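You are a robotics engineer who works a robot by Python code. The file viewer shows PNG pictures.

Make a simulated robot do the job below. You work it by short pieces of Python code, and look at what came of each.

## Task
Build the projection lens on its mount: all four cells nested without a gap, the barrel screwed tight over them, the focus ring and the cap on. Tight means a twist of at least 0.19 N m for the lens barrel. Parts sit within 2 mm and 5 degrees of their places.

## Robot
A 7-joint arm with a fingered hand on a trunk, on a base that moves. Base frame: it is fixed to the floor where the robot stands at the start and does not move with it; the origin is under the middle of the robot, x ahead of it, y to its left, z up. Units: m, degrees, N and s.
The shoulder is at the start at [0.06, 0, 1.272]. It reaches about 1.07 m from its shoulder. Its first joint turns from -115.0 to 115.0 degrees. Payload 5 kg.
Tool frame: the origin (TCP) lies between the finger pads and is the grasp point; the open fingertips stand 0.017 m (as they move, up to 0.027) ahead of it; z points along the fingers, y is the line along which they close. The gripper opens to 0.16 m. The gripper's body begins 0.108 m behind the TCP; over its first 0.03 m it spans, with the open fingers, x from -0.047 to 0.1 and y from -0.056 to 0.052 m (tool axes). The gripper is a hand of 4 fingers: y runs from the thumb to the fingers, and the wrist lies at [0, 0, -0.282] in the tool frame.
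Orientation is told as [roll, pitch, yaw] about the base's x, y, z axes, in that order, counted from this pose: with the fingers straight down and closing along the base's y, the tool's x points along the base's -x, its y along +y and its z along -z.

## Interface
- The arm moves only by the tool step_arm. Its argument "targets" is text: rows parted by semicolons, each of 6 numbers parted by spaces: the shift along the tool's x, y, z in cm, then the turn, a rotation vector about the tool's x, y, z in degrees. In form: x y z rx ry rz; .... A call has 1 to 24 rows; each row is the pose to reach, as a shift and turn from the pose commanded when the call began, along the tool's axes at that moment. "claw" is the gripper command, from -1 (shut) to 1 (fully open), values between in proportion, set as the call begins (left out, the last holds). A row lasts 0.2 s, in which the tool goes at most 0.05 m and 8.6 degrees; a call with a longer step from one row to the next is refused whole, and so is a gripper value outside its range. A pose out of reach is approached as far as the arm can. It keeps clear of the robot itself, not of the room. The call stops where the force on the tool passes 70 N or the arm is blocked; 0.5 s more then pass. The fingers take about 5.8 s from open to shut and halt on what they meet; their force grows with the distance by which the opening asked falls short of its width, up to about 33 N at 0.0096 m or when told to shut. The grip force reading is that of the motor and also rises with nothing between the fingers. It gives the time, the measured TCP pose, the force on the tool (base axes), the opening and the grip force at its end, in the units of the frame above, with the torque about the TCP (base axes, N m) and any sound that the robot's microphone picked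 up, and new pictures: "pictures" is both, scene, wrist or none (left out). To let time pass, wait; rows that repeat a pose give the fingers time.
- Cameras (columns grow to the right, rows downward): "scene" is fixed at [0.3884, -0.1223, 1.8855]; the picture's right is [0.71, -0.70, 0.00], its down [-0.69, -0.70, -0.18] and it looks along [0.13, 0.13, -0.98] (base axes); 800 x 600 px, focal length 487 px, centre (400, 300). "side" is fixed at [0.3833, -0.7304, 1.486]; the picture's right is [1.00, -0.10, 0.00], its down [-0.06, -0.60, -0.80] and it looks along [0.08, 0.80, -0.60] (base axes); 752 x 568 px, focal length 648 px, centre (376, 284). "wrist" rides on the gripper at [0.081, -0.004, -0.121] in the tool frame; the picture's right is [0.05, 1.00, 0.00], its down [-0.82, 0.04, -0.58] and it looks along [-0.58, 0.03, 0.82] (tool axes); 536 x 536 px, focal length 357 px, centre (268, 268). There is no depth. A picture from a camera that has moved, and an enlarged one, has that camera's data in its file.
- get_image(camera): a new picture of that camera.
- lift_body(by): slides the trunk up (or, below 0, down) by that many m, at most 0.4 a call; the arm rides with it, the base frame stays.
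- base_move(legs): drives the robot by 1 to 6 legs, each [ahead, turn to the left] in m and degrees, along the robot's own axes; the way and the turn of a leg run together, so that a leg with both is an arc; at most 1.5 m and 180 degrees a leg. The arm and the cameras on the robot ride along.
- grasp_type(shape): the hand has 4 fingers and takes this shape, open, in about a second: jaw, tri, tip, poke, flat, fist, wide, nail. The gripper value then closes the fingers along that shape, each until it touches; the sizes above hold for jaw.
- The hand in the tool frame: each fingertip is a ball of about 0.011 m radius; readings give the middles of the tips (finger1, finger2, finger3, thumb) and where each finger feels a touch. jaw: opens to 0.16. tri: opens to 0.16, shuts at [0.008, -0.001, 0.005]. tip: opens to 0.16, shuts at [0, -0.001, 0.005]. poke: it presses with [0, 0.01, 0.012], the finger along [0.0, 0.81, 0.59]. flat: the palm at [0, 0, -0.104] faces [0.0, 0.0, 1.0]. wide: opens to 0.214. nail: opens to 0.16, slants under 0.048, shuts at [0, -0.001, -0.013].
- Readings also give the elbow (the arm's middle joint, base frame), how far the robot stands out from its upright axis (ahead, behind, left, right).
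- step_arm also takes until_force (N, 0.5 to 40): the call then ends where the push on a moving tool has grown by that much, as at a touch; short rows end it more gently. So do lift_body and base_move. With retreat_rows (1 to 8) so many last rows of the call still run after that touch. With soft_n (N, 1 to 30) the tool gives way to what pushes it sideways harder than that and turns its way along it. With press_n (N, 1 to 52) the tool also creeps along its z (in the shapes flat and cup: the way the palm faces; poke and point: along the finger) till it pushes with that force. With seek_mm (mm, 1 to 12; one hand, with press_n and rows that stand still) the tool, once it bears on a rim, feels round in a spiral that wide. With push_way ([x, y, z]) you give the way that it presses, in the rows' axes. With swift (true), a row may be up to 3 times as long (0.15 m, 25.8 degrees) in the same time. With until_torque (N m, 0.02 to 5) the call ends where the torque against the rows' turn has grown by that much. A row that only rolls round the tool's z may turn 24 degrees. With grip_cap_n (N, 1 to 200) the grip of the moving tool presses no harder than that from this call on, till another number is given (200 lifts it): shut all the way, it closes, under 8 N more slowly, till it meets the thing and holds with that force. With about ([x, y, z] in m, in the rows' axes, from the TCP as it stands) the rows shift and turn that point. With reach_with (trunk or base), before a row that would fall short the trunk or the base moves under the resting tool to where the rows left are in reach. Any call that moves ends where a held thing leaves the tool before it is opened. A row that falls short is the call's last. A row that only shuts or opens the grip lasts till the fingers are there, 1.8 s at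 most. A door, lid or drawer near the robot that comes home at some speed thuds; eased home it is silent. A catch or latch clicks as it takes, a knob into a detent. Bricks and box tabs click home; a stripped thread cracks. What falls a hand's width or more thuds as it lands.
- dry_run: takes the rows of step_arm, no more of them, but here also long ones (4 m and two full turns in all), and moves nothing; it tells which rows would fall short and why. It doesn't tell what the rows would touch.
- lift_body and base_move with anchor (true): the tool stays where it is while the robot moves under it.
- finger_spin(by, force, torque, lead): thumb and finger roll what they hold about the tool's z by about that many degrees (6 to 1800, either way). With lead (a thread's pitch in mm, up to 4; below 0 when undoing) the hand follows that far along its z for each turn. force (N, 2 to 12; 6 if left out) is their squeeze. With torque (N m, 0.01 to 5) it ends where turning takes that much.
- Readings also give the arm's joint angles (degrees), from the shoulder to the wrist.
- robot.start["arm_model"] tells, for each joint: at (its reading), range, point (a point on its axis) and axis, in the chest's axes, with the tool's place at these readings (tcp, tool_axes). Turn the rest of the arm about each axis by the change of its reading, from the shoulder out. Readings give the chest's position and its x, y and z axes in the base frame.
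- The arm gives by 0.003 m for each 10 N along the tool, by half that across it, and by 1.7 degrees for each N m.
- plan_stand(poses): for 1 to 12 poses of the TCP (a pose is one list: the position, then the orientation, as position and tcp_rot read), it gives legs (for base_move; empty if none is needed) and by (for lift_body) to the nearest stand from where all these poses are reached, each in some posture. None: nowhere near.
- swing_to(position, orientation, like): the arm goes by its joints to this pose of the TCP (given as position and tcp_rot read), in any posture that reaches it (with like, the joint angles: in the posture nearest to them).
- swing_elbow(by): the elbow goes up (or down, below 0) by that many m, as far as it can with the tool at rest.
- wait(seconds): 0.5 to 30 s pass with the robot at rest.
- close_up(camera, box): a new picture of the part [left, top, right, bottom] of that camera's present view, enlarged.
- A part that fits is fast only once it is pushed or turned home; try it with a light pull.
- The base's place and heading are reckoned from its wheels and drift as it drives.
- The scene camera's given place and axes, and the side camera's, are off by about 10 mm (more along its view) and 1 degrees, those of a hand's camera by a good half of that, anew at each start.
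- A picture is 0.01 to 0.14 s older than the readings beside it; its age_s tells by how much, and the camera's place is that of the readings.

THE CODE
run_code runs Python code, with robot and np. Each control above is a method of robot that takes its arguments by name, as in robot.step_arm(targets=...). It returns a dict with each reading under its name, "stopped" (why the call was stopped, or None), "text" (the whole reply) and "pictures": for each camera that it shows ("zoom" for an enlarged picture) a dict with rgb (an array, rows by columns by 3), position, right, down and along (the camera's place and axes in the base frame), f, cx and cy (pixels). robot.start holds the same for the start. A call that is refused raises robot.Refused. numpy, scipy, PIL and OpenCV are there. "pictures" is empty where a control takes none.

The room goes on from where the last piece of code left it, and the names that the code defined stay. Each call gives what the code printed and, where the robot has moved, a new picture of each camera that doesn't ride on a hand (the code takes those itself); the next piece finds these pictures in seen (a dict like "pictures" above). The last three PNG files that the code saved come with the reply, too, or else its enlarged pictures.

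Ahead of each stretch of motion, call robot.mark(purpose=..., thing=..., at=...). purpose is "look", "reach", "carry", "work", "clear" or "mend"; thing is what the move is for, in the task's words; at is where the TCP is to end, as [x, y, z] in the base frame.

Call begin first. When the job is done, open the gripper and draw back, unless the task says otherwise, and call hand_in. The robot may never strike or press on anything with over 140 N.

Request:
begin()

```text
The code runs in /workdir/runs/start0.
time_s: 0.0
position: [0.3784, -0.3629, 1.1158]
tcp_rot: [0.1, 0.0, 0.1]
contact_force: [0.0, -0.2, 0.5]
moment: [0.02, -0.03, 0.03]
gripper_width: 0.1599
grasp_force: 0.1
shape: jaw
fingertips: [[0.0305, 0.0897, 0.0073], [-0.0002, 0.0899, 0.007], [-0.0302, 0.0895, 0.0072], [0.0004, -0.0915, 0.0044]]
joint angles: [63.5, 19.1, 17.1, 112.6, -22.6, 57.5, -147.9]
elbow: [0.1434, -0.1412, 1.625]
trunk travel left (down, up): [-0.881, 0.109]
robot x, y, heading: [-0.0023, -0.0038, -0.1]
stands out: [0.444, 0.302, 0.345, 0.471]
chest position: [0.0002, 0.0006, 1.2726]
chest axes: [[1.0, 0.0, 0.0], [0.0, 1.0, 0.0001], [0.0, -0.0001, 1.0]]
at 0 s; pictures: scene, side
```

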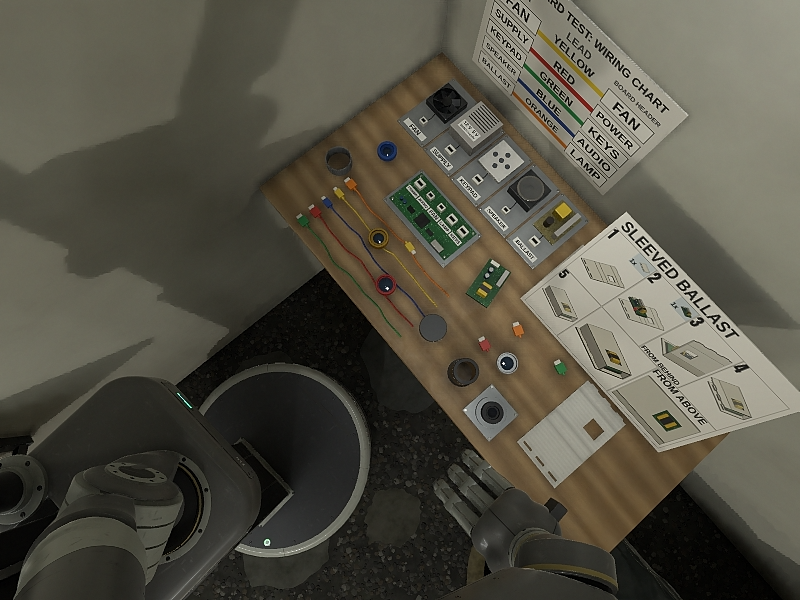

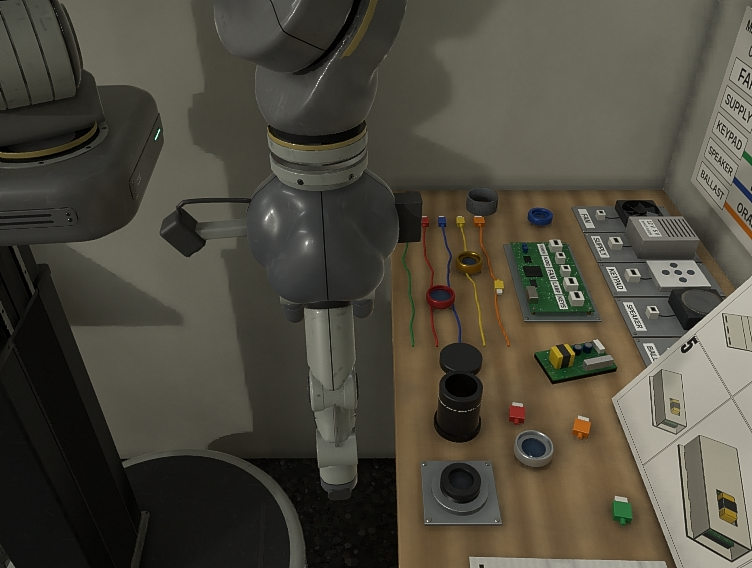

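```python
from PIL import Image
import json
print({k:v for k,v in robot.start.items() if k not in('pictures','text')})
for k,p in robot.start['pictures'].items():
    print(k,{a:b for a,b in p.items() if a!='rgb'})
def cu(cam,box,name):
    r=robot.close_up(camera=cam,box=box)
    p=r['pictures']['zoom']
    Image.fromarray(np.asarray(p['rgb']).astype(np.uint8)).save(name)
    return p
z1=cu('side',[400,330,600,540],'z1.png')
z2=cu('side',[400,170,580,330],'z2.png')
z3=cu('scene',[400,300,560,450],'z3.png')
print({a:b for a,b in z1.items() if a!='rgb'},z1['rgb'].shape)
```

```text
{'stopped': None, 'time_s': 0.0, 'position': [0.3784, -0.3629, 1.1158], 'tcp_rot': [0.1, 0.0, 0.1], 'contact_force': [0.0, -0.2, 0.5], 'moment': [0.02, -0.03, 0.03], 'gripper_width': 0.1599, 'grasp_force': 0.1, 'shape': 'jaw', 'fingertips': [[0.0305, 0.0897, 0.0073], [-0.0002, 0.0899, 0.007], [-0.0302, 0.0895, 0.0072], [0.0004, -0.0915, 0.0044]], 'joint angles': [63.5, 19.1, 17.1, 112.6, -22.6, 57.5, -147.9], 'elbow': [0.1434, -0.1412, 1.625], 'trunk travel left (down, up)': [-0.881, 0.109], 'robot x, y, heading': [-0.0023, -0.0038, -0.1], 'stands out': [0.444, 0.302, 0.345, 0.471], 'chest position': [0.0002, 0.0006, 1.2726], 'chest axes': [[1.0, 0.0, 0.0], [0.0, 1.0, 0.0001], [0.0, -0.0001, 1.0]], 'arm_model': {'at': [63.52, 19.12, 17.05, 112.63, -22.64, 57.54, -147.94], 'range': [[-112.0, 112.0], [-18.0, 155.0], [-147.0, 147.0], [2.0, 147.0], [-164.0, 164.0], [-164.0, 164.0], [-172.0, 172.0]], 'point': [[0.06, 0.0001, -0.0999], [0.06, 0.0001, 0.0001], [0.0769, -0.034, 0.1097], [0.1428, -0.1402, 0.3532], [0.2284, -0.2257, 0.3008], [0.3775, -0.3627, 0.1264], [0.3775, -0.3628, 0.0564]], 'axis': [[0.0, -0.0001, -1.0], [0.8951, 0.4459, 0.0], [0.146, -0.2932, 0.9448], [0.7322, 0.6743, 0.0961], [0.5579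, -0.5128, -0.6526], [0.7339, 0.4596, -0.5002], [0.0, -0.0001, -1.0]], 'slides': [False, False, False, False, False, False, False], 'tcp': [0.3775, -0.3628, -0.1553], 'tool_axes': [[-1.0, 0.0, 0.0], [0.0, 1.0, -0.0001], [0.0, -0.0001, -1.0]]}}
scene {'position': array([ 0.3884, -0.1223,  1.8855]), 'right': array([ 0.7147, -0.6995,  0.    ]), 'down': array([-0.6878, -0.7027, -0.182 ]), 'along': array([ 0.1273,  0.1301, -0.9833]), 'f': 487.4, 'cx': 400.0, 'cy': 300.0, 'age_s': 0.082}
wrist {'position': array([ 0.2978, -0.3674,  1.238 ]), 'right': array([-5.310e-02,  9.986e-01,  5.000e-04]), 'down': array([0.8152, 0.0431, 0.5777]), 'along': array([ 0.5768,  0.031 , -0.8163]), 'f': 356.6, 'cx': 268.0, 'cy': 268.0, 'age_s': 0.095}
side {'position': array([ 0.3833, -0.7304,  1.486 ]), 'right': array([ 0.9955, -0.095 ,  0.    ]), 'down': array([-0.0571, -0.5979, -0.7995]), 'along': array([ 0.076 ,  0.7959, -0.6006]), 'f': 647.5, 'cx': 376.0, 'cy': 284.0, 'age_s': 0.094}
{'position': array([ 0.3833, -0.7304,  1.486 ]), 'right': array([ 0.9955, -0.095 ,  0.    ]), 'down': array([-0.0571, -0.5979, -0.7995]), 'along': array([ 0.076 ,  0.7959, -0.6006]), 'f': 1751.5, 'cx': 40.6, 'cy': -124.4, 'age_s': 0.094} (568, 752, 3)
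at 0 s; pictures: z1.png, z2.png, z3.png
```

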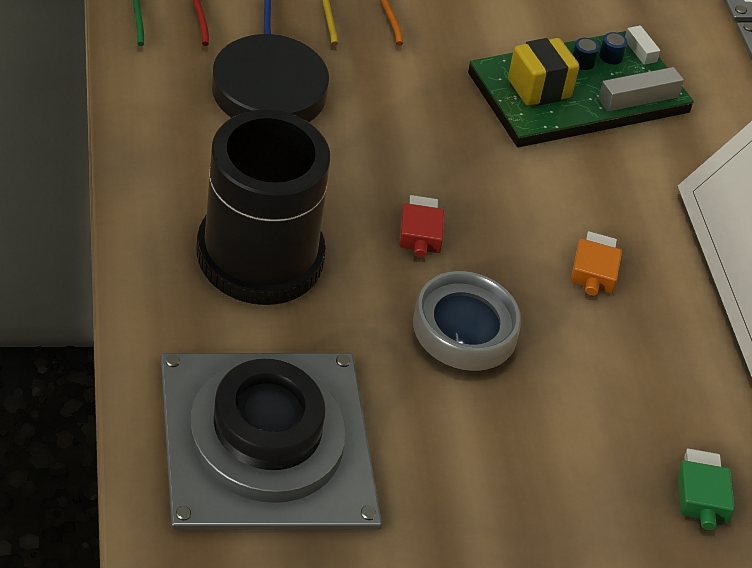

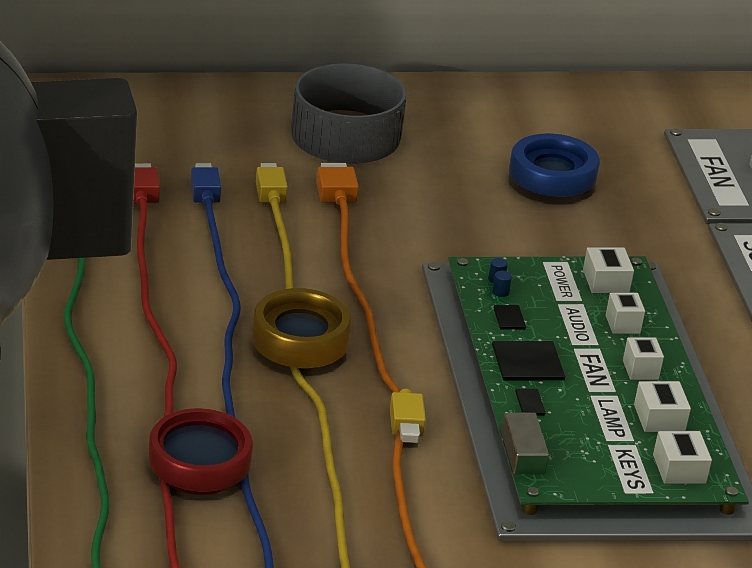

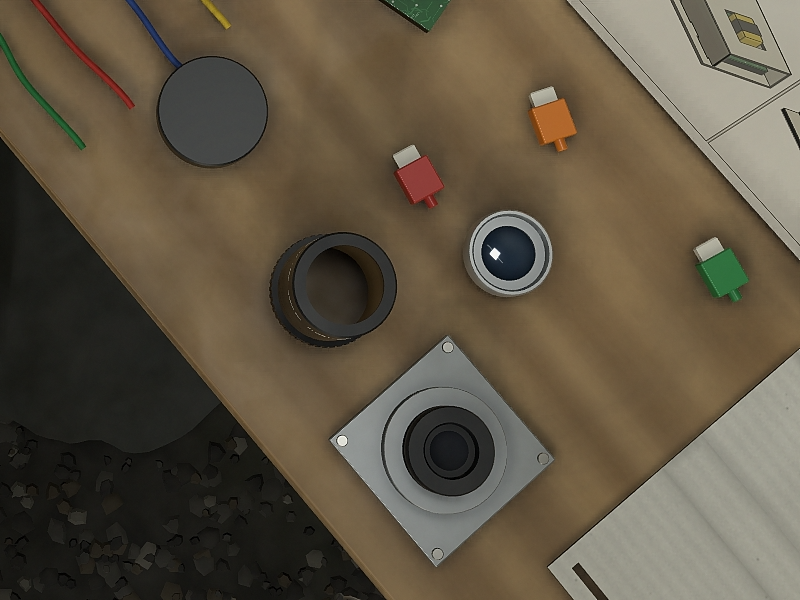

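```python
side_px=dict(mount=(461,488),silver=(533,448),red=(440,297),gold=(469,263),blue=(540,216),ring=(482,201),cap=(461,358),barrel=(459,407))
scene_px=dict(mount=(490,412),silver=(507,363),red=(386,285),gold=(379,238),blue=(387,151),ring=(339,161),cap=(433,328),barrel=(463,372))
Z={}
def zoom(cam,c,hw):
    r=robot.close_up(camera=cam,box=[c[0]-hw*4/3,c[1]-hw,c[0]+hw*4/3,c[1]+hw])
    return r['pictures']['zoom']
for k in side_px:
    Z['side',k]=zoom('side',side_px[k],48 if k in('mount','barrel') else 36)
    Z['scene',k]=zoom('scene',scene_px[k],36)
def sheet(ps,name,cols=2):
    ims=[np.asarray(p['rgb']).astype(np.uint8) if isinstance(p,dict) else p for p in ps]
    h=max(i.shape[0] for i in ims);w=max(i.shape[1] for i in ims)
    rows=(len(ims)+cols-1)//cols
    S=np.zeros((h*rows,w*cols,3),np.uint8)
    for n,i in enumerate(ims):
        S[(n//cols)*h:(n//cols)*h+i.shape[0],(n%cols)*w:(n%cols)*w+i.shape[1]]=i
    Image.fromarray(S).save(name)
sheet([Z['side',k] for k in('silver','red','gold','blue')],'a.png')
sheet([Z['scene',k] for k in('silver','red','gold','blue')],'b.png')
sheet([Z['side',k] for k in('mount','barrel','ring','cap')],'c.png')
for k,p in Z.items(): print(k,p['f'],p['cx'],p['cy'])
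```

```text
('side', 'mount') 3804.3 -123.4 -914.5
('scene', 'mount') 4061.7 -350.0 -633.3
('side', 'silver') 5072.4 -853.8 -1000.7
('scene', 'silver') 4061.7 -491.7 -225.0
('side', 'red') 5072.4 -125.3 182.2
('scene', 'red') 4061.7 516.7 425.0
('side', 'gold') 5072.4 -352.5 448.5
('scene', 'gold') 4061.7 575.0 816.7
('side', 'blue') 5072.4 -908.7 816.7
('scene', 'blue') 4061.7 508.3 1541.7
('side', 'ring') 5072.4 -454.3 934.2
('scene', 'ring') 4061.7 908.3 1458.3
('side', 'cap') 5072.4 -289.8 -295.7
('scene', 'cap') 4061.7 125.0 66.7
('side', 'barrel') 3804.3 -111.6 -438.6
('scene', 'barrel') 4061.7 -125.0 -300.0
at 0 s; pictures: a.png, b.png, c.png
```

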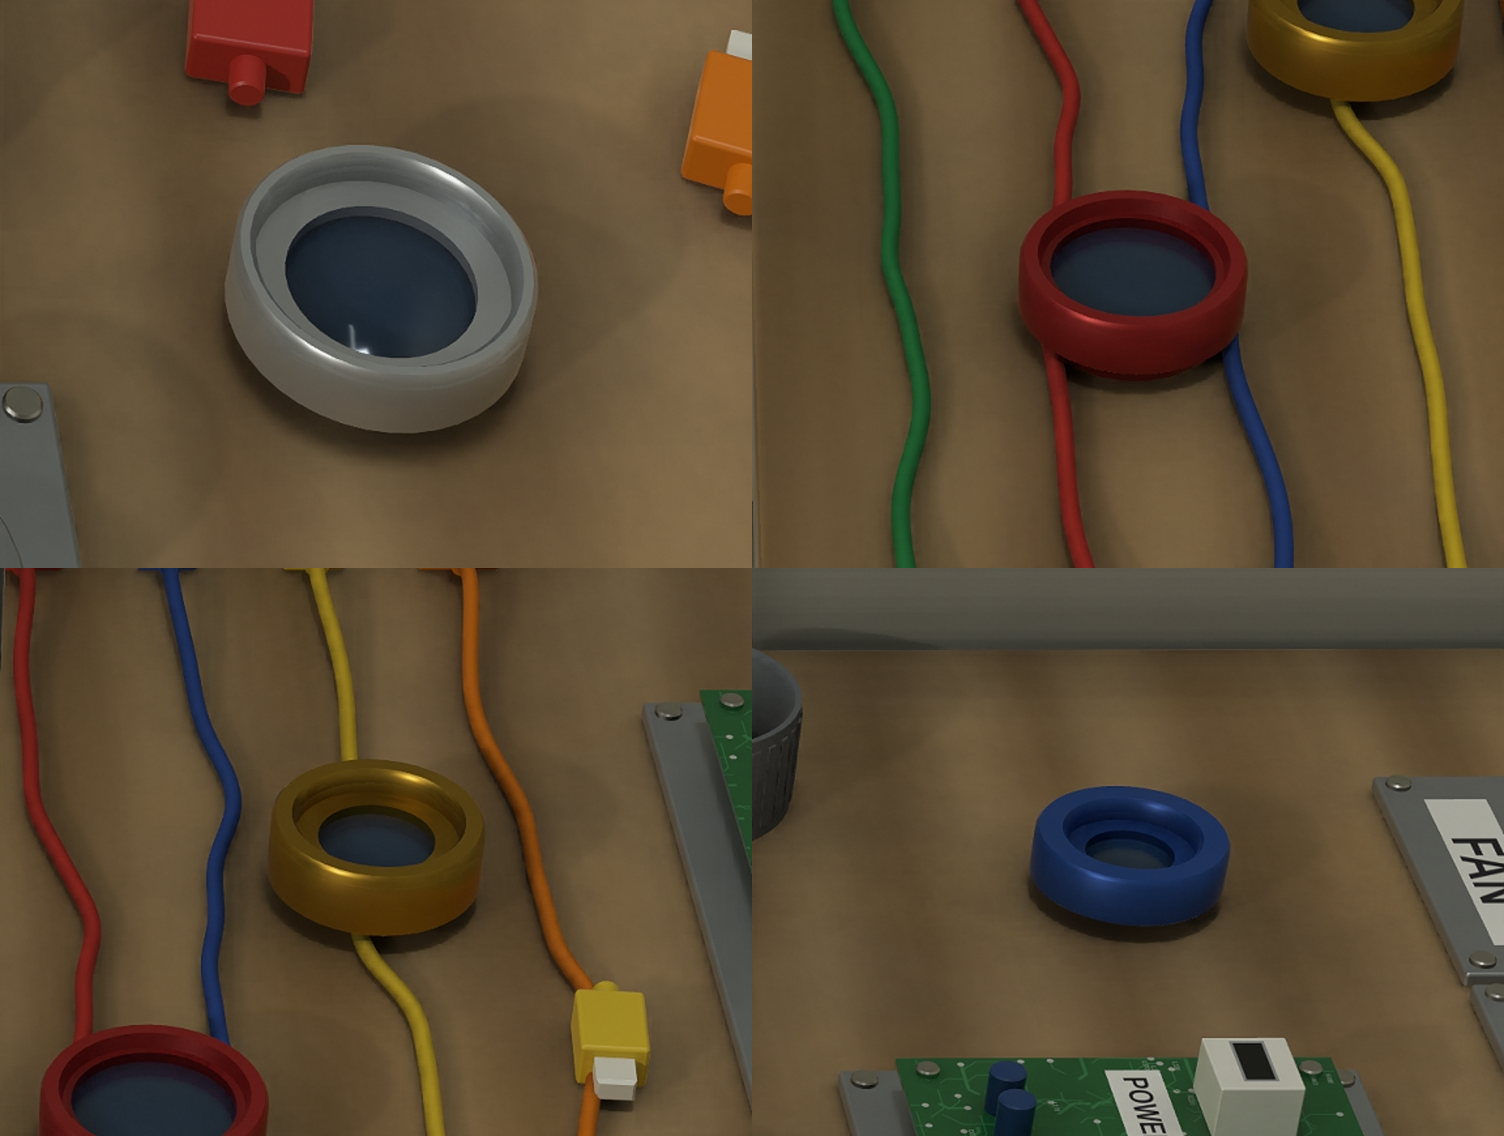

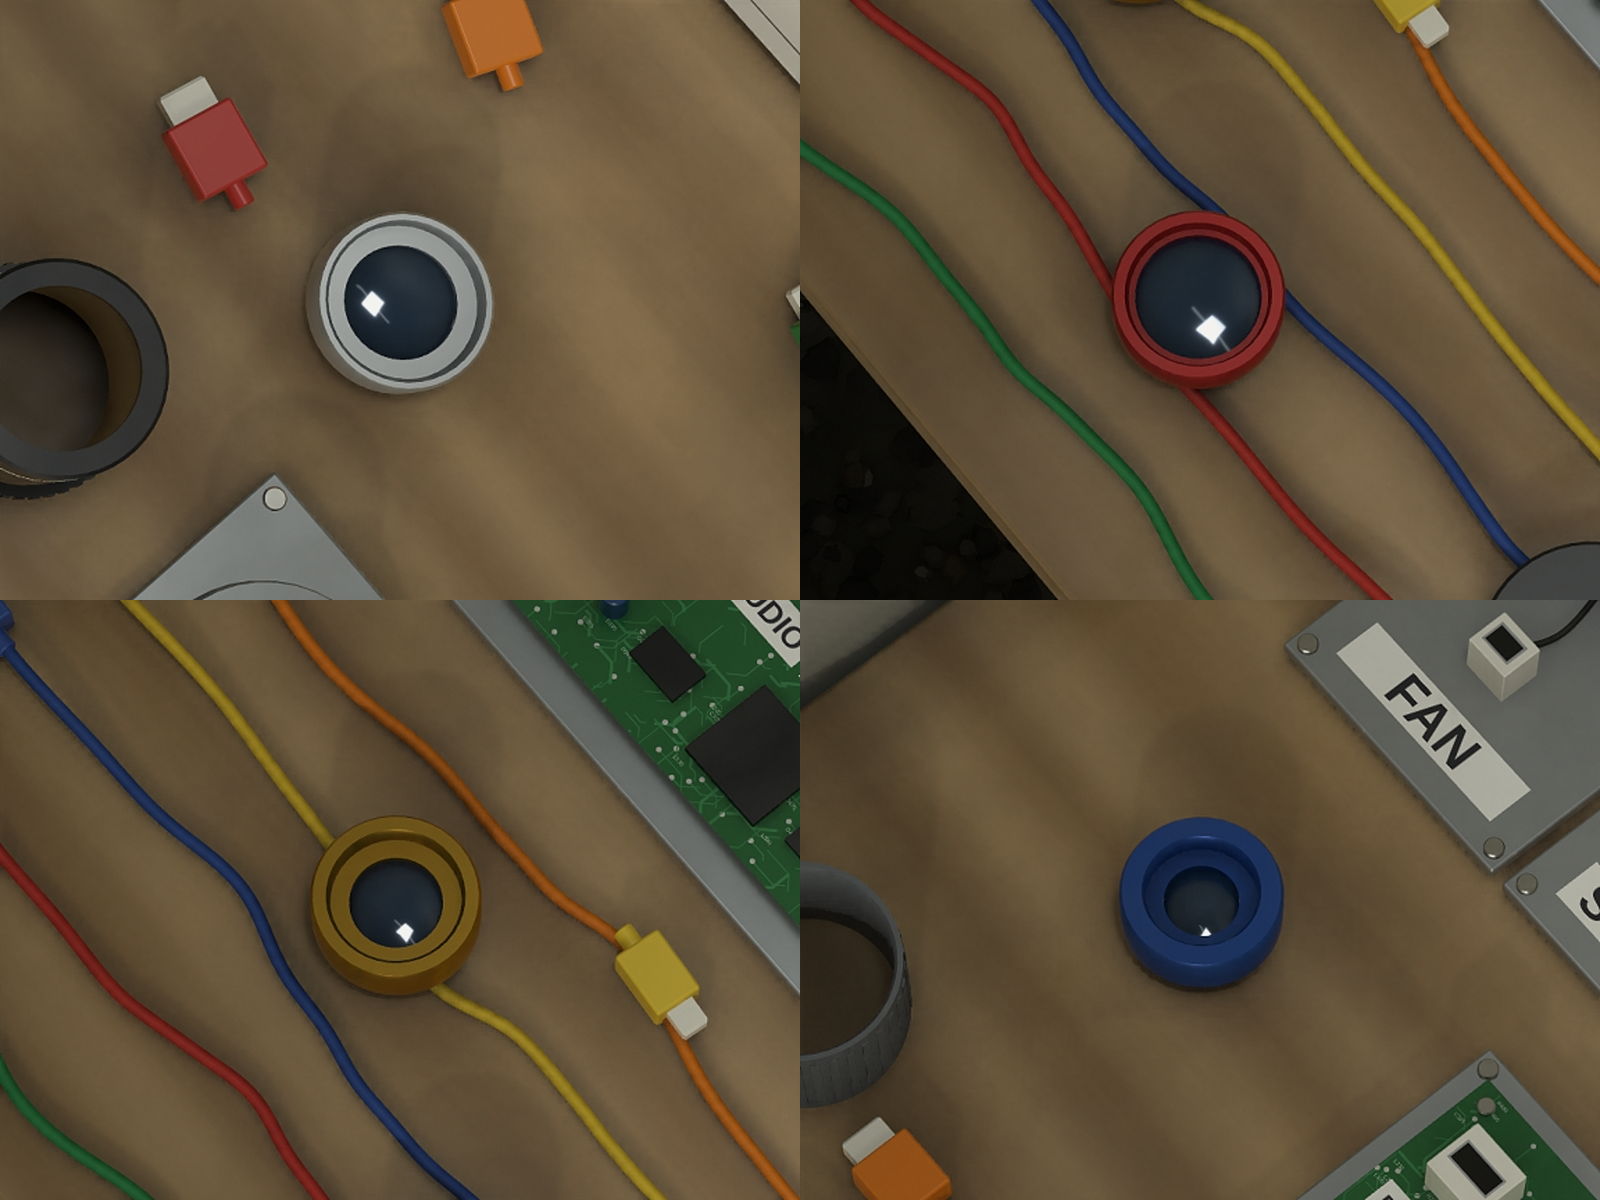

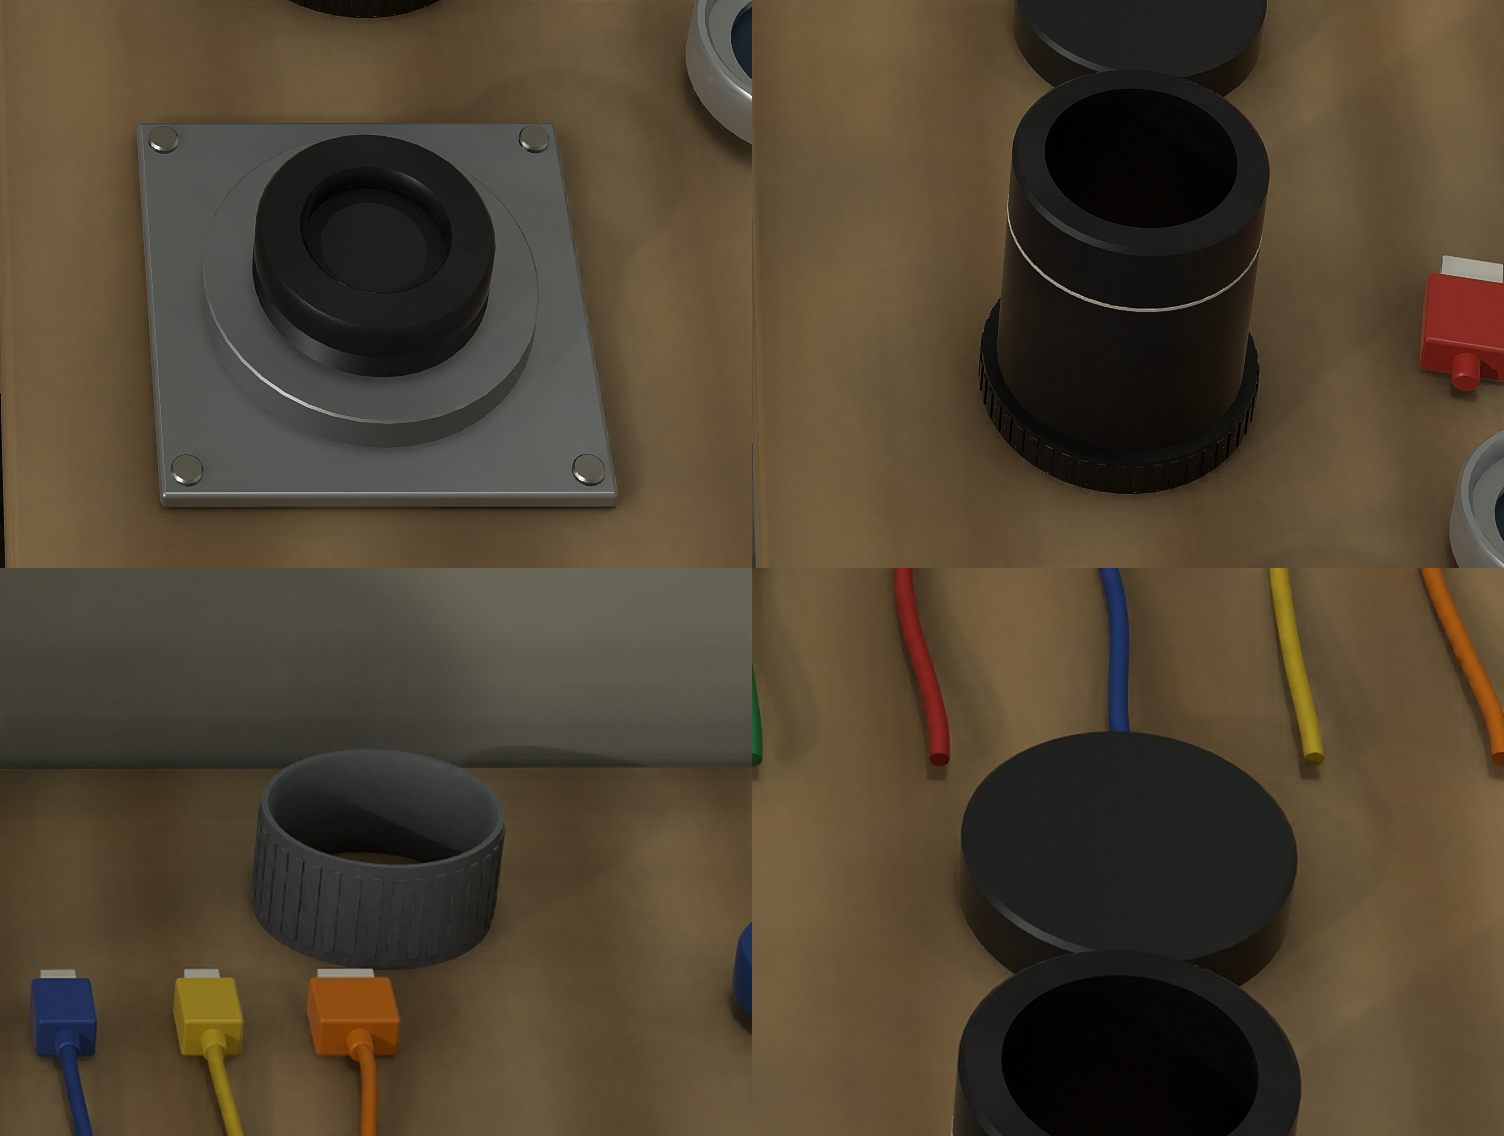

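```python
def ray(p,u,v):
    d=np.array(p['along'])+np.array(p['right'])*(u-p['cx'])/p['f']+np.array(p['down'])*(v-p['cy'])/p['f']
    return np.array(p['position']),d/np.linalg.norm(d)
def tri(rs):
    A=np.zeros((3,3));b=np.zeros(3)
    for o,d in rs:
        M=np.eye(3)-np.outer(d,d);A+=M;b+=M@o
    x=np.linalg.solve(A,b)
    return x,[np.linalg.norm(np.cross(x-o,d)) for o,d in rs]
tops=dict(silver=((385,258),(405,298)),red=((381,259),(398,294)),gold=((378,252),(396,296)),blue=((380,268),(401,293)))
for k,(a,b) in tops.items():
    print(k,tri([ray(Z['side',k],*a),ray(Z['scene',k],*b)]))
w=robot.get_image(camera='wrist')['pictures']['wrist']
Image.fromarray(w['rgb'].astype(np.uint8)).resize((1072,1072),Image.LANCZOS).save('w.png')
sheet([Z['scene',k] for k in('mount','barrel','ring','cap')],'c.png')
```

```text
silver (array([ 0.60437055, -0.24260668,  0.8624847 ]), [np.float64(0.01630212655472067), np.float64(0.016302126554720853)])
red (array([0.54102375, 0.05611604, 0.86615457]), [np.float64(0.018537753148895303), np.float64(0.018537753148895244)])
gold (array([0.60290069, 0.14087101, 0.86927453]), [np.float64(0.01968378556039936), np.float64(0.019683785560399514)])
blue (array([0.76304326, 0.27543234, 0.86577923]), [np.float64(0.022369398987669587), np.float64(0.02236939898766965)])
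at 0 s; pictures: w.png, c.png
```

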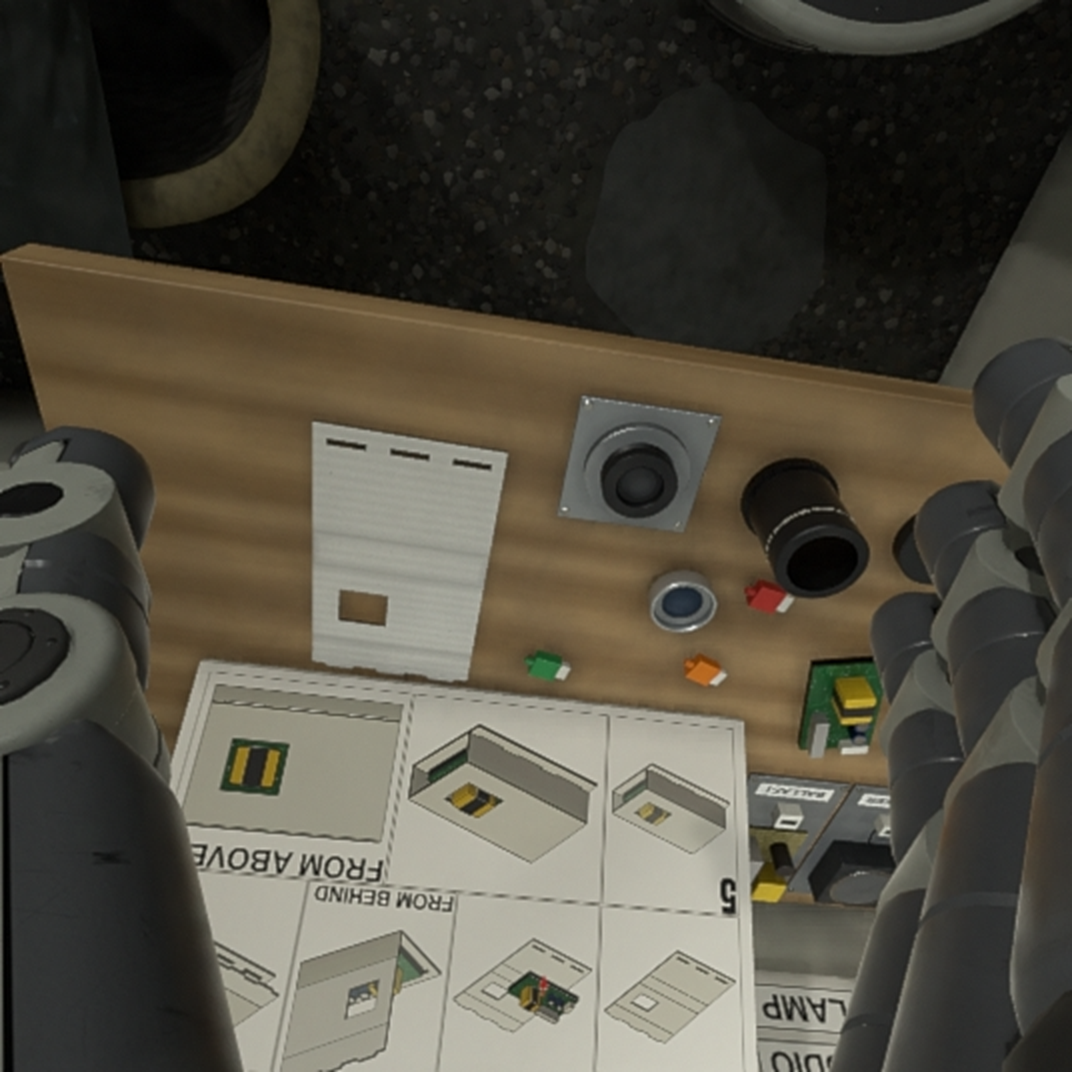

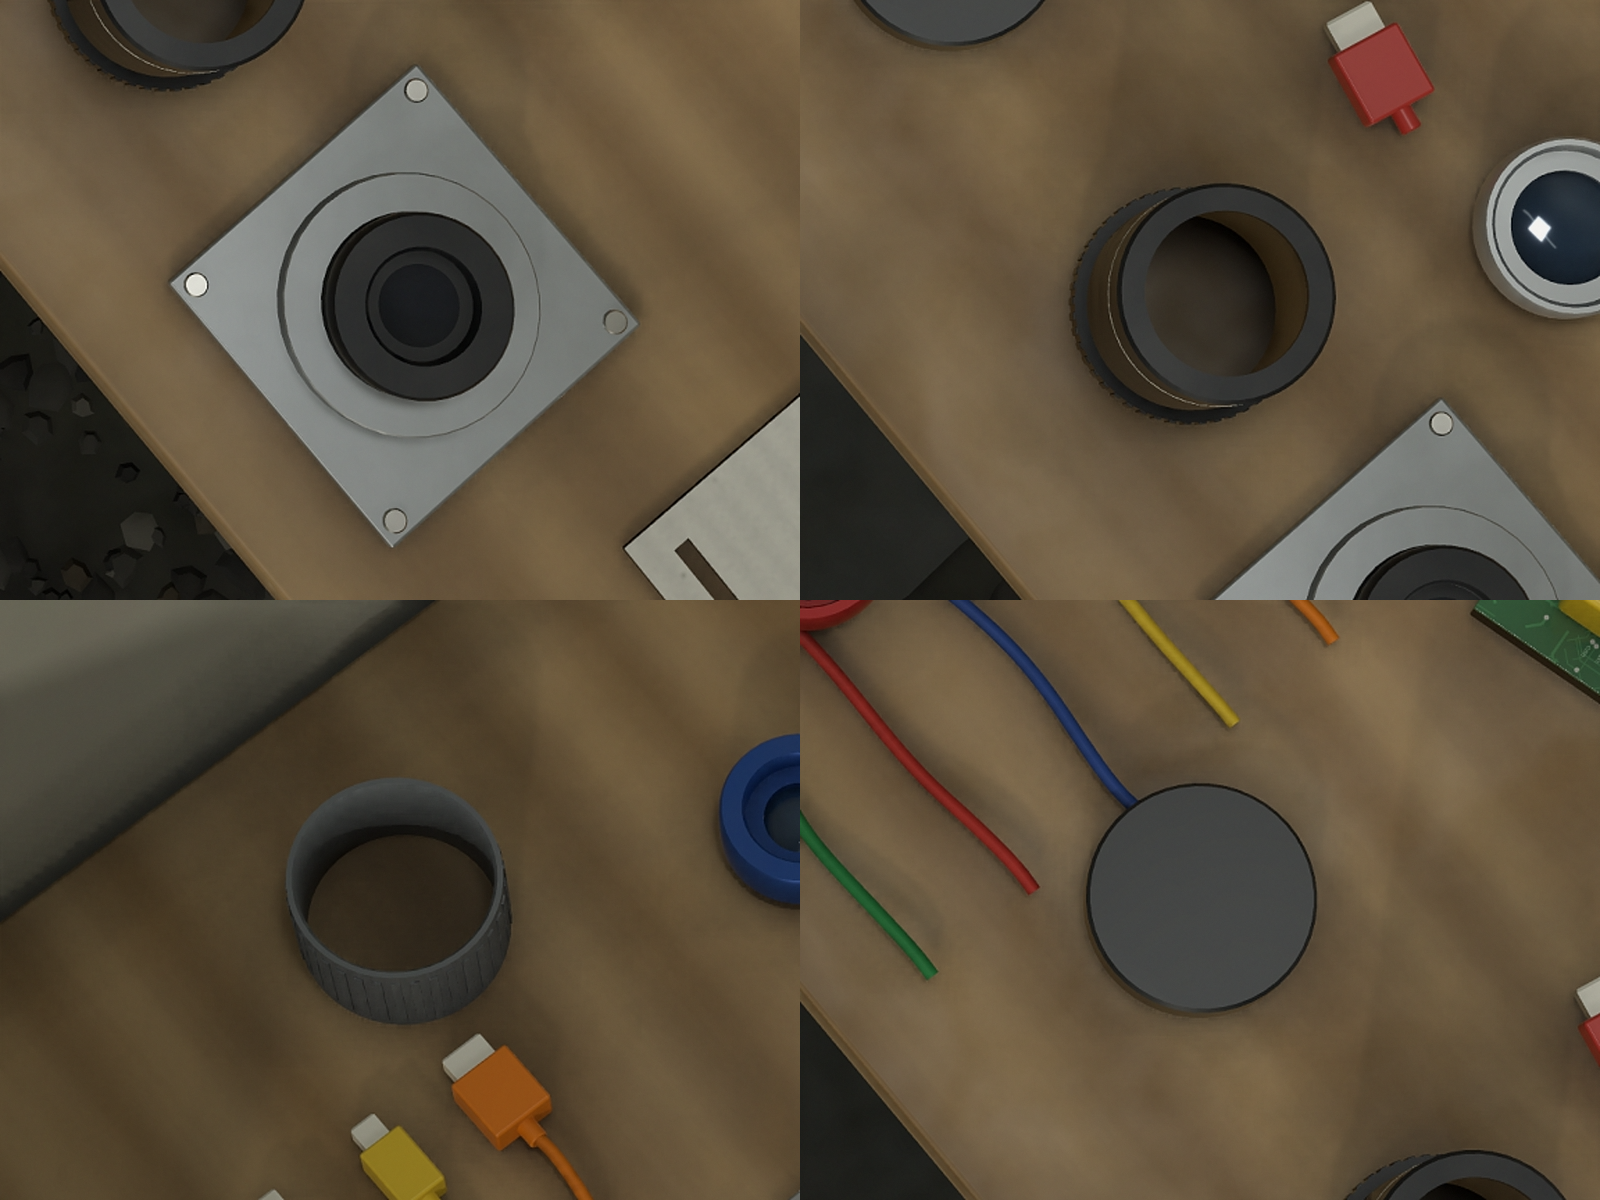

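```python
def zoomw(c,hw):
    r=robot.close_up(camera='wrist',box=[c[0]-hw,c[1]-hw,c[0]+hw,c[1]+hw])
    return r['pictures']['zoom']
Z['w0','mount']=zoomw((320,232),48)
Z['w0','silver']=zoomw((370,285),70)
Z['w0','sheet']=zoomw((205,275),75)
Z['w0','ballast']=zoomw((410,385),60)
sheet([Z['w0',k] for k in('mount','silver','sheet','ballast')],'a.png')
Z['side','hand']=zoom('side',(338,440),72)
Z['scene','hand']=zoom('scene',(480,500),72)
Z['side','board']=zoom('side',(575,265),72)
Z['scene','board']=zoom('scene',(450,190),90)
sheet([Z['side','hand'],Z['scene','hand']],'b.png')
sheet([Z['side','board'],Z['scene','board']],'c.png')
print(Z['w0','mount']['rgb'].shape)
```

```text
(536, 536, 3)
at 0 s; pictures: a.png, b.png, c.png
```

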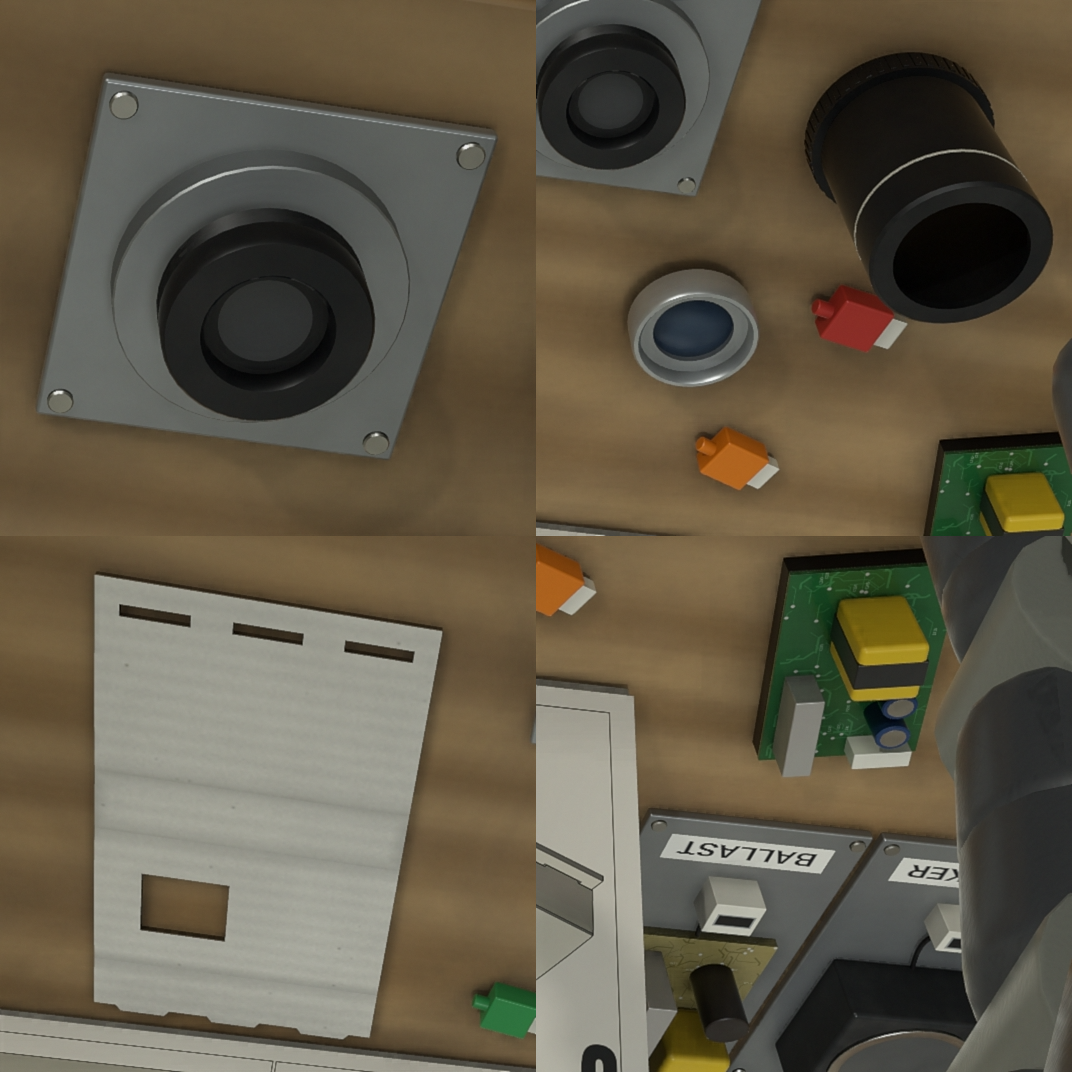

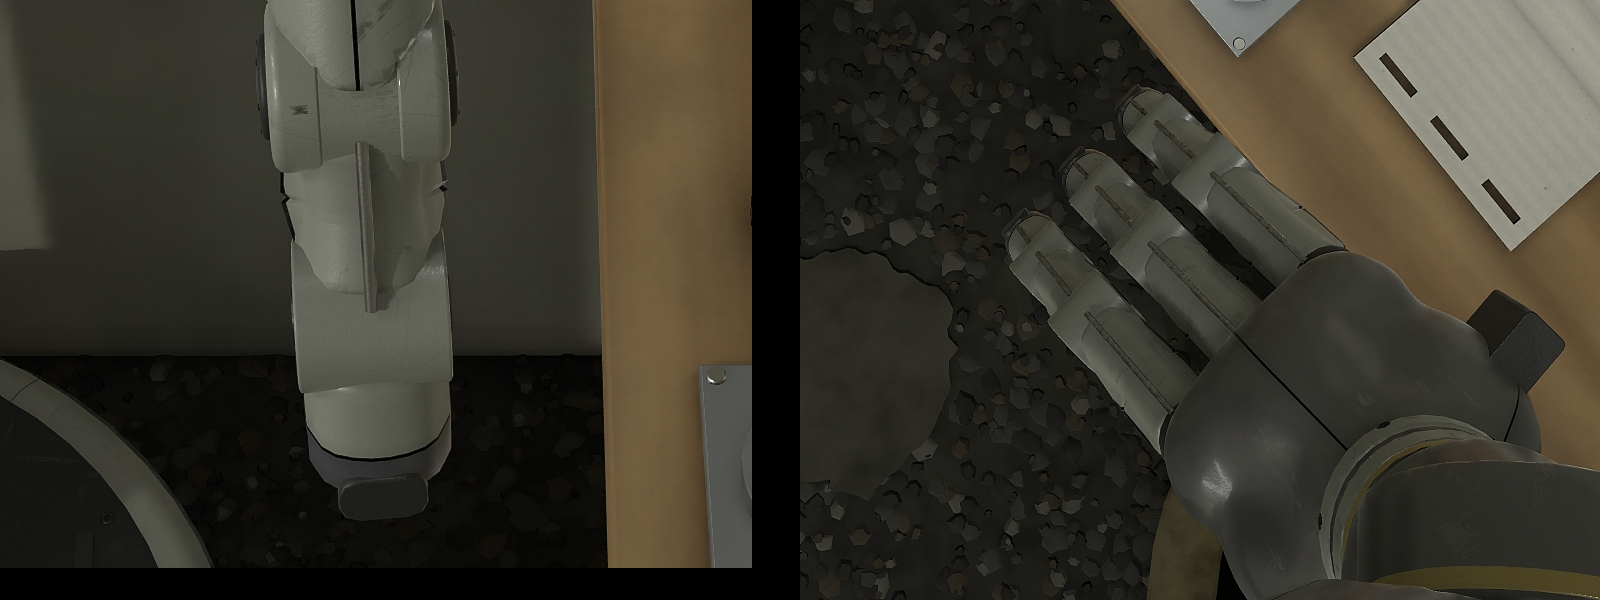

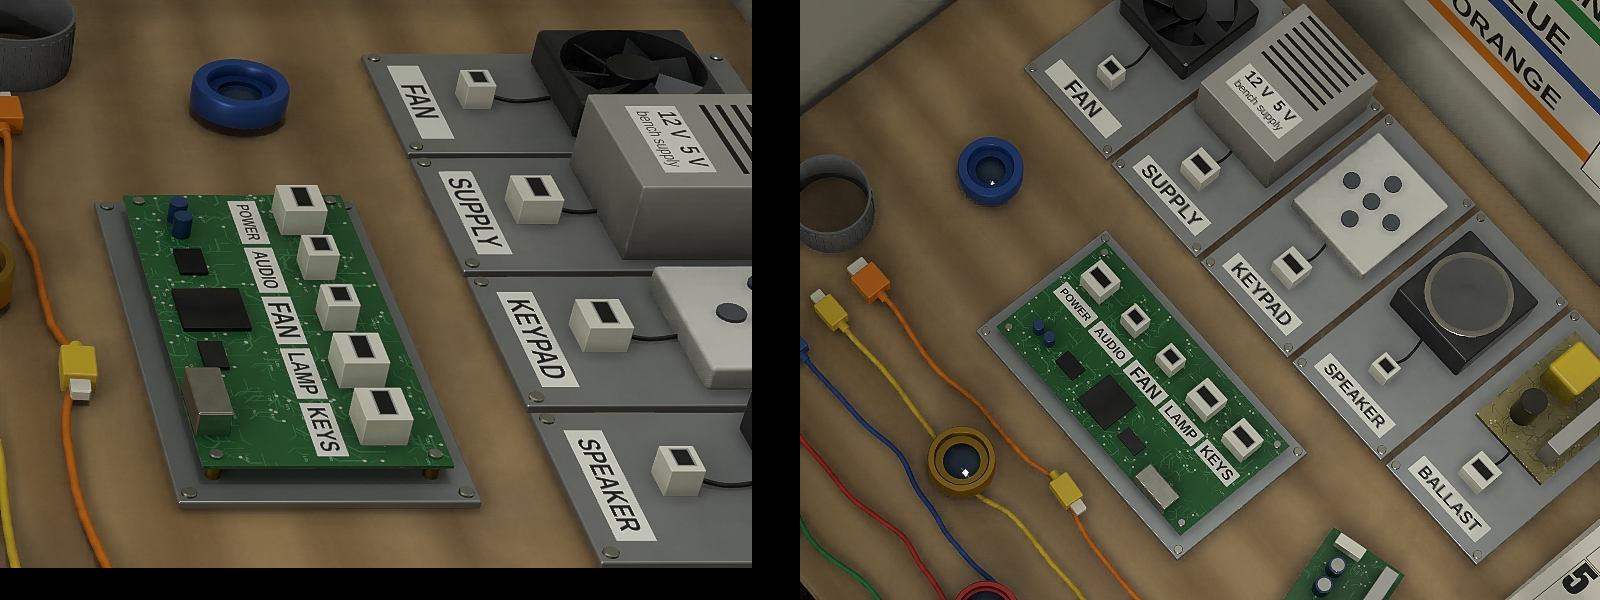

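```python
from scipy.spatial.transform import Rotation as Rot
from scipy.optimize import least_squares
import cv2
R0=np.diag([-1.,1,-1])
def Rtool(rot): return Rot.from_euler('xyz',rot,degrees=True).as_matrix()@R0
def camR(p): 
    M=np.array([p['right'],p['down'],p['along']],float).T
    u,s,vt=np.linalg.svd(M);return u@vt
CAL={'scene':np.zeros(6),'side':np.zeros(6),'wrist':np.zeros(6)}
def campose(cam,p,cal=None):
    c=(cal or CAL)[cam]
    if '_R' not in p: p['_R']=camR(p)
    R=p['_R']
    return np.array(p['position'])+R@c[:3], R@Rot.from_rotvec(c[3:6]).as_matrix()
def proj(cam,p,X,cal=None):
    o,R=campose(cam,p,cal);x=(np.asarray(X)-o)@R
    return np.stack([p['cx']+p['f']*x[...,0]/x[...,2],p['cy']+p['f']*x[...,1]/x[...,2]],-1)
def cray(cam,p,u,v):
    o,R=campose(cam,p);d=R@np.array([(u-p['cx'])/p['f'],(v-p['cy'])/p['f'],1]);return o,d/np.linalg.norm(d)
def onz(cam,p,u,v,z):
    o,d=cray(cam,p,u,v);return o+d*(z-o[2])/d[2]
OBS=[]
def ob(name,key,uv,s=1.0):
    cam=key[0] if key[0] in('scene','side') else 'wrist'
    OBS.append((name,cam,Z[key],np.array(uv,float)+0.5,s))
for n,a,b,c in [('s_mNL',(395,520),(187,467),(124,105)),('s_mFL',(196,284),(164,138),(471,157)),('s_mFR',(416,90),(534,137),(376,443)),('s_mNR',(615,321),(588,467),(60,401))]:
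    ob(n,('scene','mount'),a);ob(n,('side','mount'),b);ob(n,('w0','mount'),c)
for n,a,b in [('t_bFL',(107,207),(186,331)),('t_bNL',(189,492),(378,549)),('t_bNR',(467,492),(498,452)),('t_kF',(478,281),(411,263)),('t_kN',(535,397),(489,348)),('t_spF',(547,418),(502,364)),('t_spN',(611,552),(583,451))]:
    ob(n,('side','board'),a);ob(n,('scene','board'),b)
ob('t_fF',('side','blue'),(646,214));ob('t_fF',('scene','blue'),(507,43))
ob('t_fN',('side','blue'),(730,389));ob('t_fN',('scene','blue'),(694,247))
ob('t_spN',('w0','ballast'),(356,314));ob('t_baF',('w0','ballast'),(321,309));ob('t_baN',('w0','ballast'),(123,288))
ob('t_baF',('scene','board'),(596,465));ob('t_baN',('scene','board'),(677,554))
ob('c1',('w0','sheet'),(95,39));ob('c2',('w0','sheet'),(442,95));ob('c1',('scene','hand'),(712,249));ob('c2',('scene','hand'),(555,57))
st=robot.start
tips=np.array(st['position'])+np.array(st['fingertips'])@Rtool(st['tcp_rot']).T
KNOWN=[('side',Z['side','hand'],tips[3],(380,452),(5,15)),('scene',Z['scene','hand'],tips[2],(346,115),(6,6)),('scene',Z['scene','hand'],tips[1],(290,177),(6,6)),('scene',Z['scene','hand'],tips[0],(233,238),(6,6))]
PTS={}
def bundle(verbose=True):
    names=sorted({o[0] for o in OBS})
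    for n in names:
        if n not in PTS: PTS[n]=tri([cray(o[1],o[2],*o[3]) for o in OBS if o[0]==n])[0]
    x0=np.concatenate([CAL['scene'],CAL['side'],CAL['wrist']]+[PTS[n] for n in names])
    def res(x):
        cal=dict(scene=x[:6],side=x[6:12],wrist=x[12:18]);P=dict(zip(names,x[18:].reshape(-1,3)))
        r=[]
        for n,cam,p,uv,s in OBS:
            ss=s
            if cam=='wrist': ss=np.hypot(s,p['f']*0.0007)
            r+=list((proj(cam,p,P[n],cal)-uv)/ss)
        for cam,p,X,uv,s in KNOWN: r+=list((proj(cam,p,X,cal)-uv)/np.array(s))
        for cam,k in(('scene',1),('side',1),('wrist',.55)):
            r+=list(cal[cam]/(k*np.array([.008,.008,.014,.014,.014,.014])))
        for pre in('s_','t_'):
            zs=np.array([P[n][2] for n in names if n.startswith(pre)]);r+=list((zs-zs.mean())/0.0001)
        return np.array(r)
    s=least_squares(res,x0,x_scale=0.01,loss='soft_l1',f_scale=2)
    x=s.x;CAL.update(scene=x[:6],side=x[6:12],wrist=x[12:18]);PTS.update(zip(names,x[18:].reshape(-1,3)))
    sd=np.sqrt(np.diag(np.linalg.inv(s.jac.T@s.jac)))
    np.set_printoptions(precision=4,suppress=True,linewidth=150)
    print('cost',s.cost,len(s.fun))
    for i,k in enumerate(CAL):print(k,CAL[k],sd[6*i:6*i+6])
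    if verbose:
        for i,n in enumerate(names):print(n,PTS[n],sd[18+3*i:21+3*i])
    for i,o in enumerate(OBS):
        if np.abs(s.fun[2*i:2*i+2]).max()>2.5: print('bad',i,o[0],o[1],s.fun[2*i:2*i+2])
    print('known',s.fun[2*len(OBS):2*len(OBS)+2*len(KNOWN)])
bundle()
for k,(a,b) in tops.items():
    print(k,tri([cray('side',Z['side',k],*a),cray('scene',Z['scene',k],*b)]))
```

```text
cost 8.383242003651322 119
scene [ 0.004  -0.0004 -0.0013  0.0086  0.0217  0.0146] [0.0051 0.0049 0.0097 0.0058 0.007  0.0054]
side [-0.0018 -0.0009  0.0024 -0.0009 -0.0079  0.0058] [0.0023 0.003  0.0067 0.0028 0.0051 0.0045]
wrist [ 0.0004  0.0002 -0.0016 -0.0001 -0.0035 -0.009 ] [0.0022 0.0023 0.0032 0.0044 0.0053 0.0057]
c1 [ 0.4923 -0.4898  0.8589] [0.002  0.0028 0.0045]
c2 [ 0.5052 -0.375   0.8608] [0.002  0.0023 0.0041]
s_mFL [ 0.477  -0.2565  0.8631] [0.0019 0.0023 0.0038]
s_mFR [ 0.55   -0.2635  0.8631] [0.0025 0.0025 0.0038]
s_mNL [ 0.47   -0.3296  0.8632] [0.0017 0.0021 0.0038]
s_mNR [ 0.5431 -0.3366  0.8631] [0.0023 0.0023 0.0038]
t_bFL [0.687  0.1832 0.8629] [0.0053 0.0072 0.0039]
t_bNL [ 0.6686 -0.0117  0.8629] [0.0044 0.0049 0.0039]
t_bNR [ 0.773  -0.0225  0.8629] [0.0054 0.0051 0.0039]
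t_baF [ 0.8118 -0.0746  0.8629] [0.0057 0.0048 0.0039]
t_baN [ 0.8042 -0.1533  0.8629] [0.0054 0.0042 0.0039]
t_fF [0.8471 0.2974 0.8629] [0.0073 0.0091 0.0039]
t_fN [0.8397 0.2184 0.8629] [0.0069 0.008  0.0039]
t_kF [0.8283 0.1108 0.8629] [0.0064 0.0067 0.0039]
t_kN [0.8214 0.0315 0.8629] [0.0061 0.0059 0.0039]
t_spF [0.8204 0.0177 0.8629] [0.006  0.0057 0.0039]
t_spN [ 0.8131 -0.0612  0.8629] [0.0057 0.0049 0.0039]
known [-0.0756 -0.1132  0.1338  0.0123  0.0675 -0.2624  0.0058  0.1571]
silver (array([ 0.6071, -0.2518,  0.8747]), [np.float64(0.0001775725583654086), np.float64(0.00017757255836552225)])
red (array([0.5473, 0.0449, 0.875 ]), [np.float64(0.00013167379339265646), np.float64(0.00013167379339263808)])
gold (array([0.6093, 0.1287, 0.8778]), [np.float64(0.00016859654974841874), np.float64(0.0001685965497483712)])
blue (array([0.7689, 0.2611, 0.8744]), [np.float64(3.82711487728568e-05), np.float64(3.8271148772868645e-05)])
at 0 s; pictures: none, as the robot has not moved
```

```python
from scipy.ndimage import map_coordinates, gaussian_filter
def camof(key): return key[0] if key[0] in('scene','side') else 'wrist'
def circ(c,r,n=120,a0=0,a1=360,R=None):
    t=np.radians(np.linspace(a0,a1,n,endpoint=False));P=np.stack([r*np.cos(t),r*np.sin(t),0*t],-1)
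    if R is not None:P=P@R.T
    return np.array(c)+P
def bright(im,g=0.6): return (255*(np.asarray(im)/255.)**g).astype(np.uint8)
def overlay(key,cs,g=0.6,R=None):
    p=Z[key];im=bright(p['rgb'],g).copy()
    cols=[(255,0,0),(0,255,0),(0,255,255),(255,255,0),(255,0,255),(255,255,255)]
    for i,c in enumerate(cs):
        for u in proj(camof(key),p,circ(c[:3],c[3],60,R=R)):
            if abs(u).max()<5000: cv2.circle(im,(int(round((u[0]-.5)*16)),int(round((u[1]-.5)*16))),16,cols[i%6],-1,cv2.LINE_AA,4)
    return im
def edges(key,c,r,win,R=None,n=120):
    p=Z[key];cam=camof(key)
    if '_g' not in p: p['_g']=gaussian_filter(255*(np.asarray(p['rgb'])/255.)**0.6,(1,1,0))
    U=proj(cam,p,circ(c,r,n,R=R));T=np.roll(U,-1,0)-np.roll(U,1,0);N=np.stack([T[:,1],-T[:,0]],-1);N/=np.linalg.norm(N,axis=1)[:,None]
    s=np.arange(-win,win+.01,.25);Q=U[:,None]+N[:,None]*s[None,:,None]-.5
    V=np.stack([map_coordinates(p['_g'][...,k],[Q[...,1],Q[...,0]],order=1,mode='nearest') for k in range(3)],-1)
    G=gaussian_filter(np.linalg.norm(np.gradient(V,axis=1),axis=-1),(0,2))*4
    j=G.argmax(1);g=G.max(1);ok=(j>0)&(j<len(s)-1)&(g>2)
    return U+N*s[j][:,None],N,ok
def fitc(keys,c,free=(0,1,2,3),wins=(5,3,2),R=None):
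    c=np.array(c,float);free=list(free)
    for win in wins:
        E=[edges(k,c[:3],c[3],win,R) for k in keys]
        def res(x):
            cc=c.copy();cc[free]=x
            return np.concatenate([(((proj(camof(k),Z[k],circ(cc[:3],cc[3],R=R))-e[0])*e[1]).sum(1))[e[2]] for k,e in zip(keys,E)])
        s=least_squares(res,c[free],loss='cauchy',f_scale=.7,x_scale=.001);c[free]=s.x
    return c,round(float(np.median(abs(s.fun))),2),len(s.fun)
def T2(k,a,b): return tri([cray('side',Z['side',k],*a),cray('scene',Z['scene',k],*b)])[0]
G={}
for k,a,b,r in [('mount',(376,229),(424,305),.0135),('barrel',(389,158),(426,292),.0195),('ring',(382,240),(396,278),.0275),('cap',(376,276),(402,297),.028),('silver',(385,258),(405,298),.020),('red',(381,259),(398,294),.018),('gold',(378,252),(396,296),.017),('blue',(380,268),(401,293),.0155)]:
    c=list(T2(k,a,b))+[r];G[k]=fitc([('side',k),('scene',k)],c,wins=(6,4,2));print(k,np.array(c),G[k])
sheet([overlay((cam,k),[G[k][0]]) for k in('mount','barrel') for cam in('side','scene')],'a.png')
sheet([overlay((cam,k),[G[k][0]]) for k in('ring','cap') for cam in('side','scene')],'b.png')
sheet([overlay((cam,k),[G[k][0]])[100:480,200:600] for cam in('side','scene') for k in('silver','red','gold','blue') ],'c.png',4)
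```

```text
mount [ 0.5103 -0.2965  0.8837  0.0135] (array([ 0.5101, -0.2966,  0.8838,  0.0142]), 0.24, 231)
barrel [ 0.527  -0.1981  0.9267  0.0195] (array([ 0.5269, -0.1985,  0.9274,  0.0193]), 0.13, 240)
ring [0.674  0.3182 0.887  0.0275] (array([0.6748, 0.3193, 0.8868, 0.0279]), 0.36, 174)
cap [ 0.5522 -0.0911  0.87    0.028 ] (array([ 0.5528, -0.091 ,  0.8706,  0.0286]), 0.5, 152)
silver [ 0.6071 -0.2518  0.8747  0.02  ] (array([ 0.6068, -0.2524,  0.8756,  0.0201]), 0.26, 236)
red [0.5473 0.0449 0.875  0.018 ] (array([0.5473, 0.0446, 0.8759, 0.0188]), 0.2, 232)
gold [0.6093 0.1287 0.8778 0.017 ] (array([0.6092, 0.1284, 0.8787, 0.0181]), 0.16, 209)
blue [0.7689 0.2611 0.8744 0.0155] (array([0.7691, 0.2611, 0.8753, 0.0161]), 0.19, 215)
at 0 s; pictures: a.png, b.png, c.png
```

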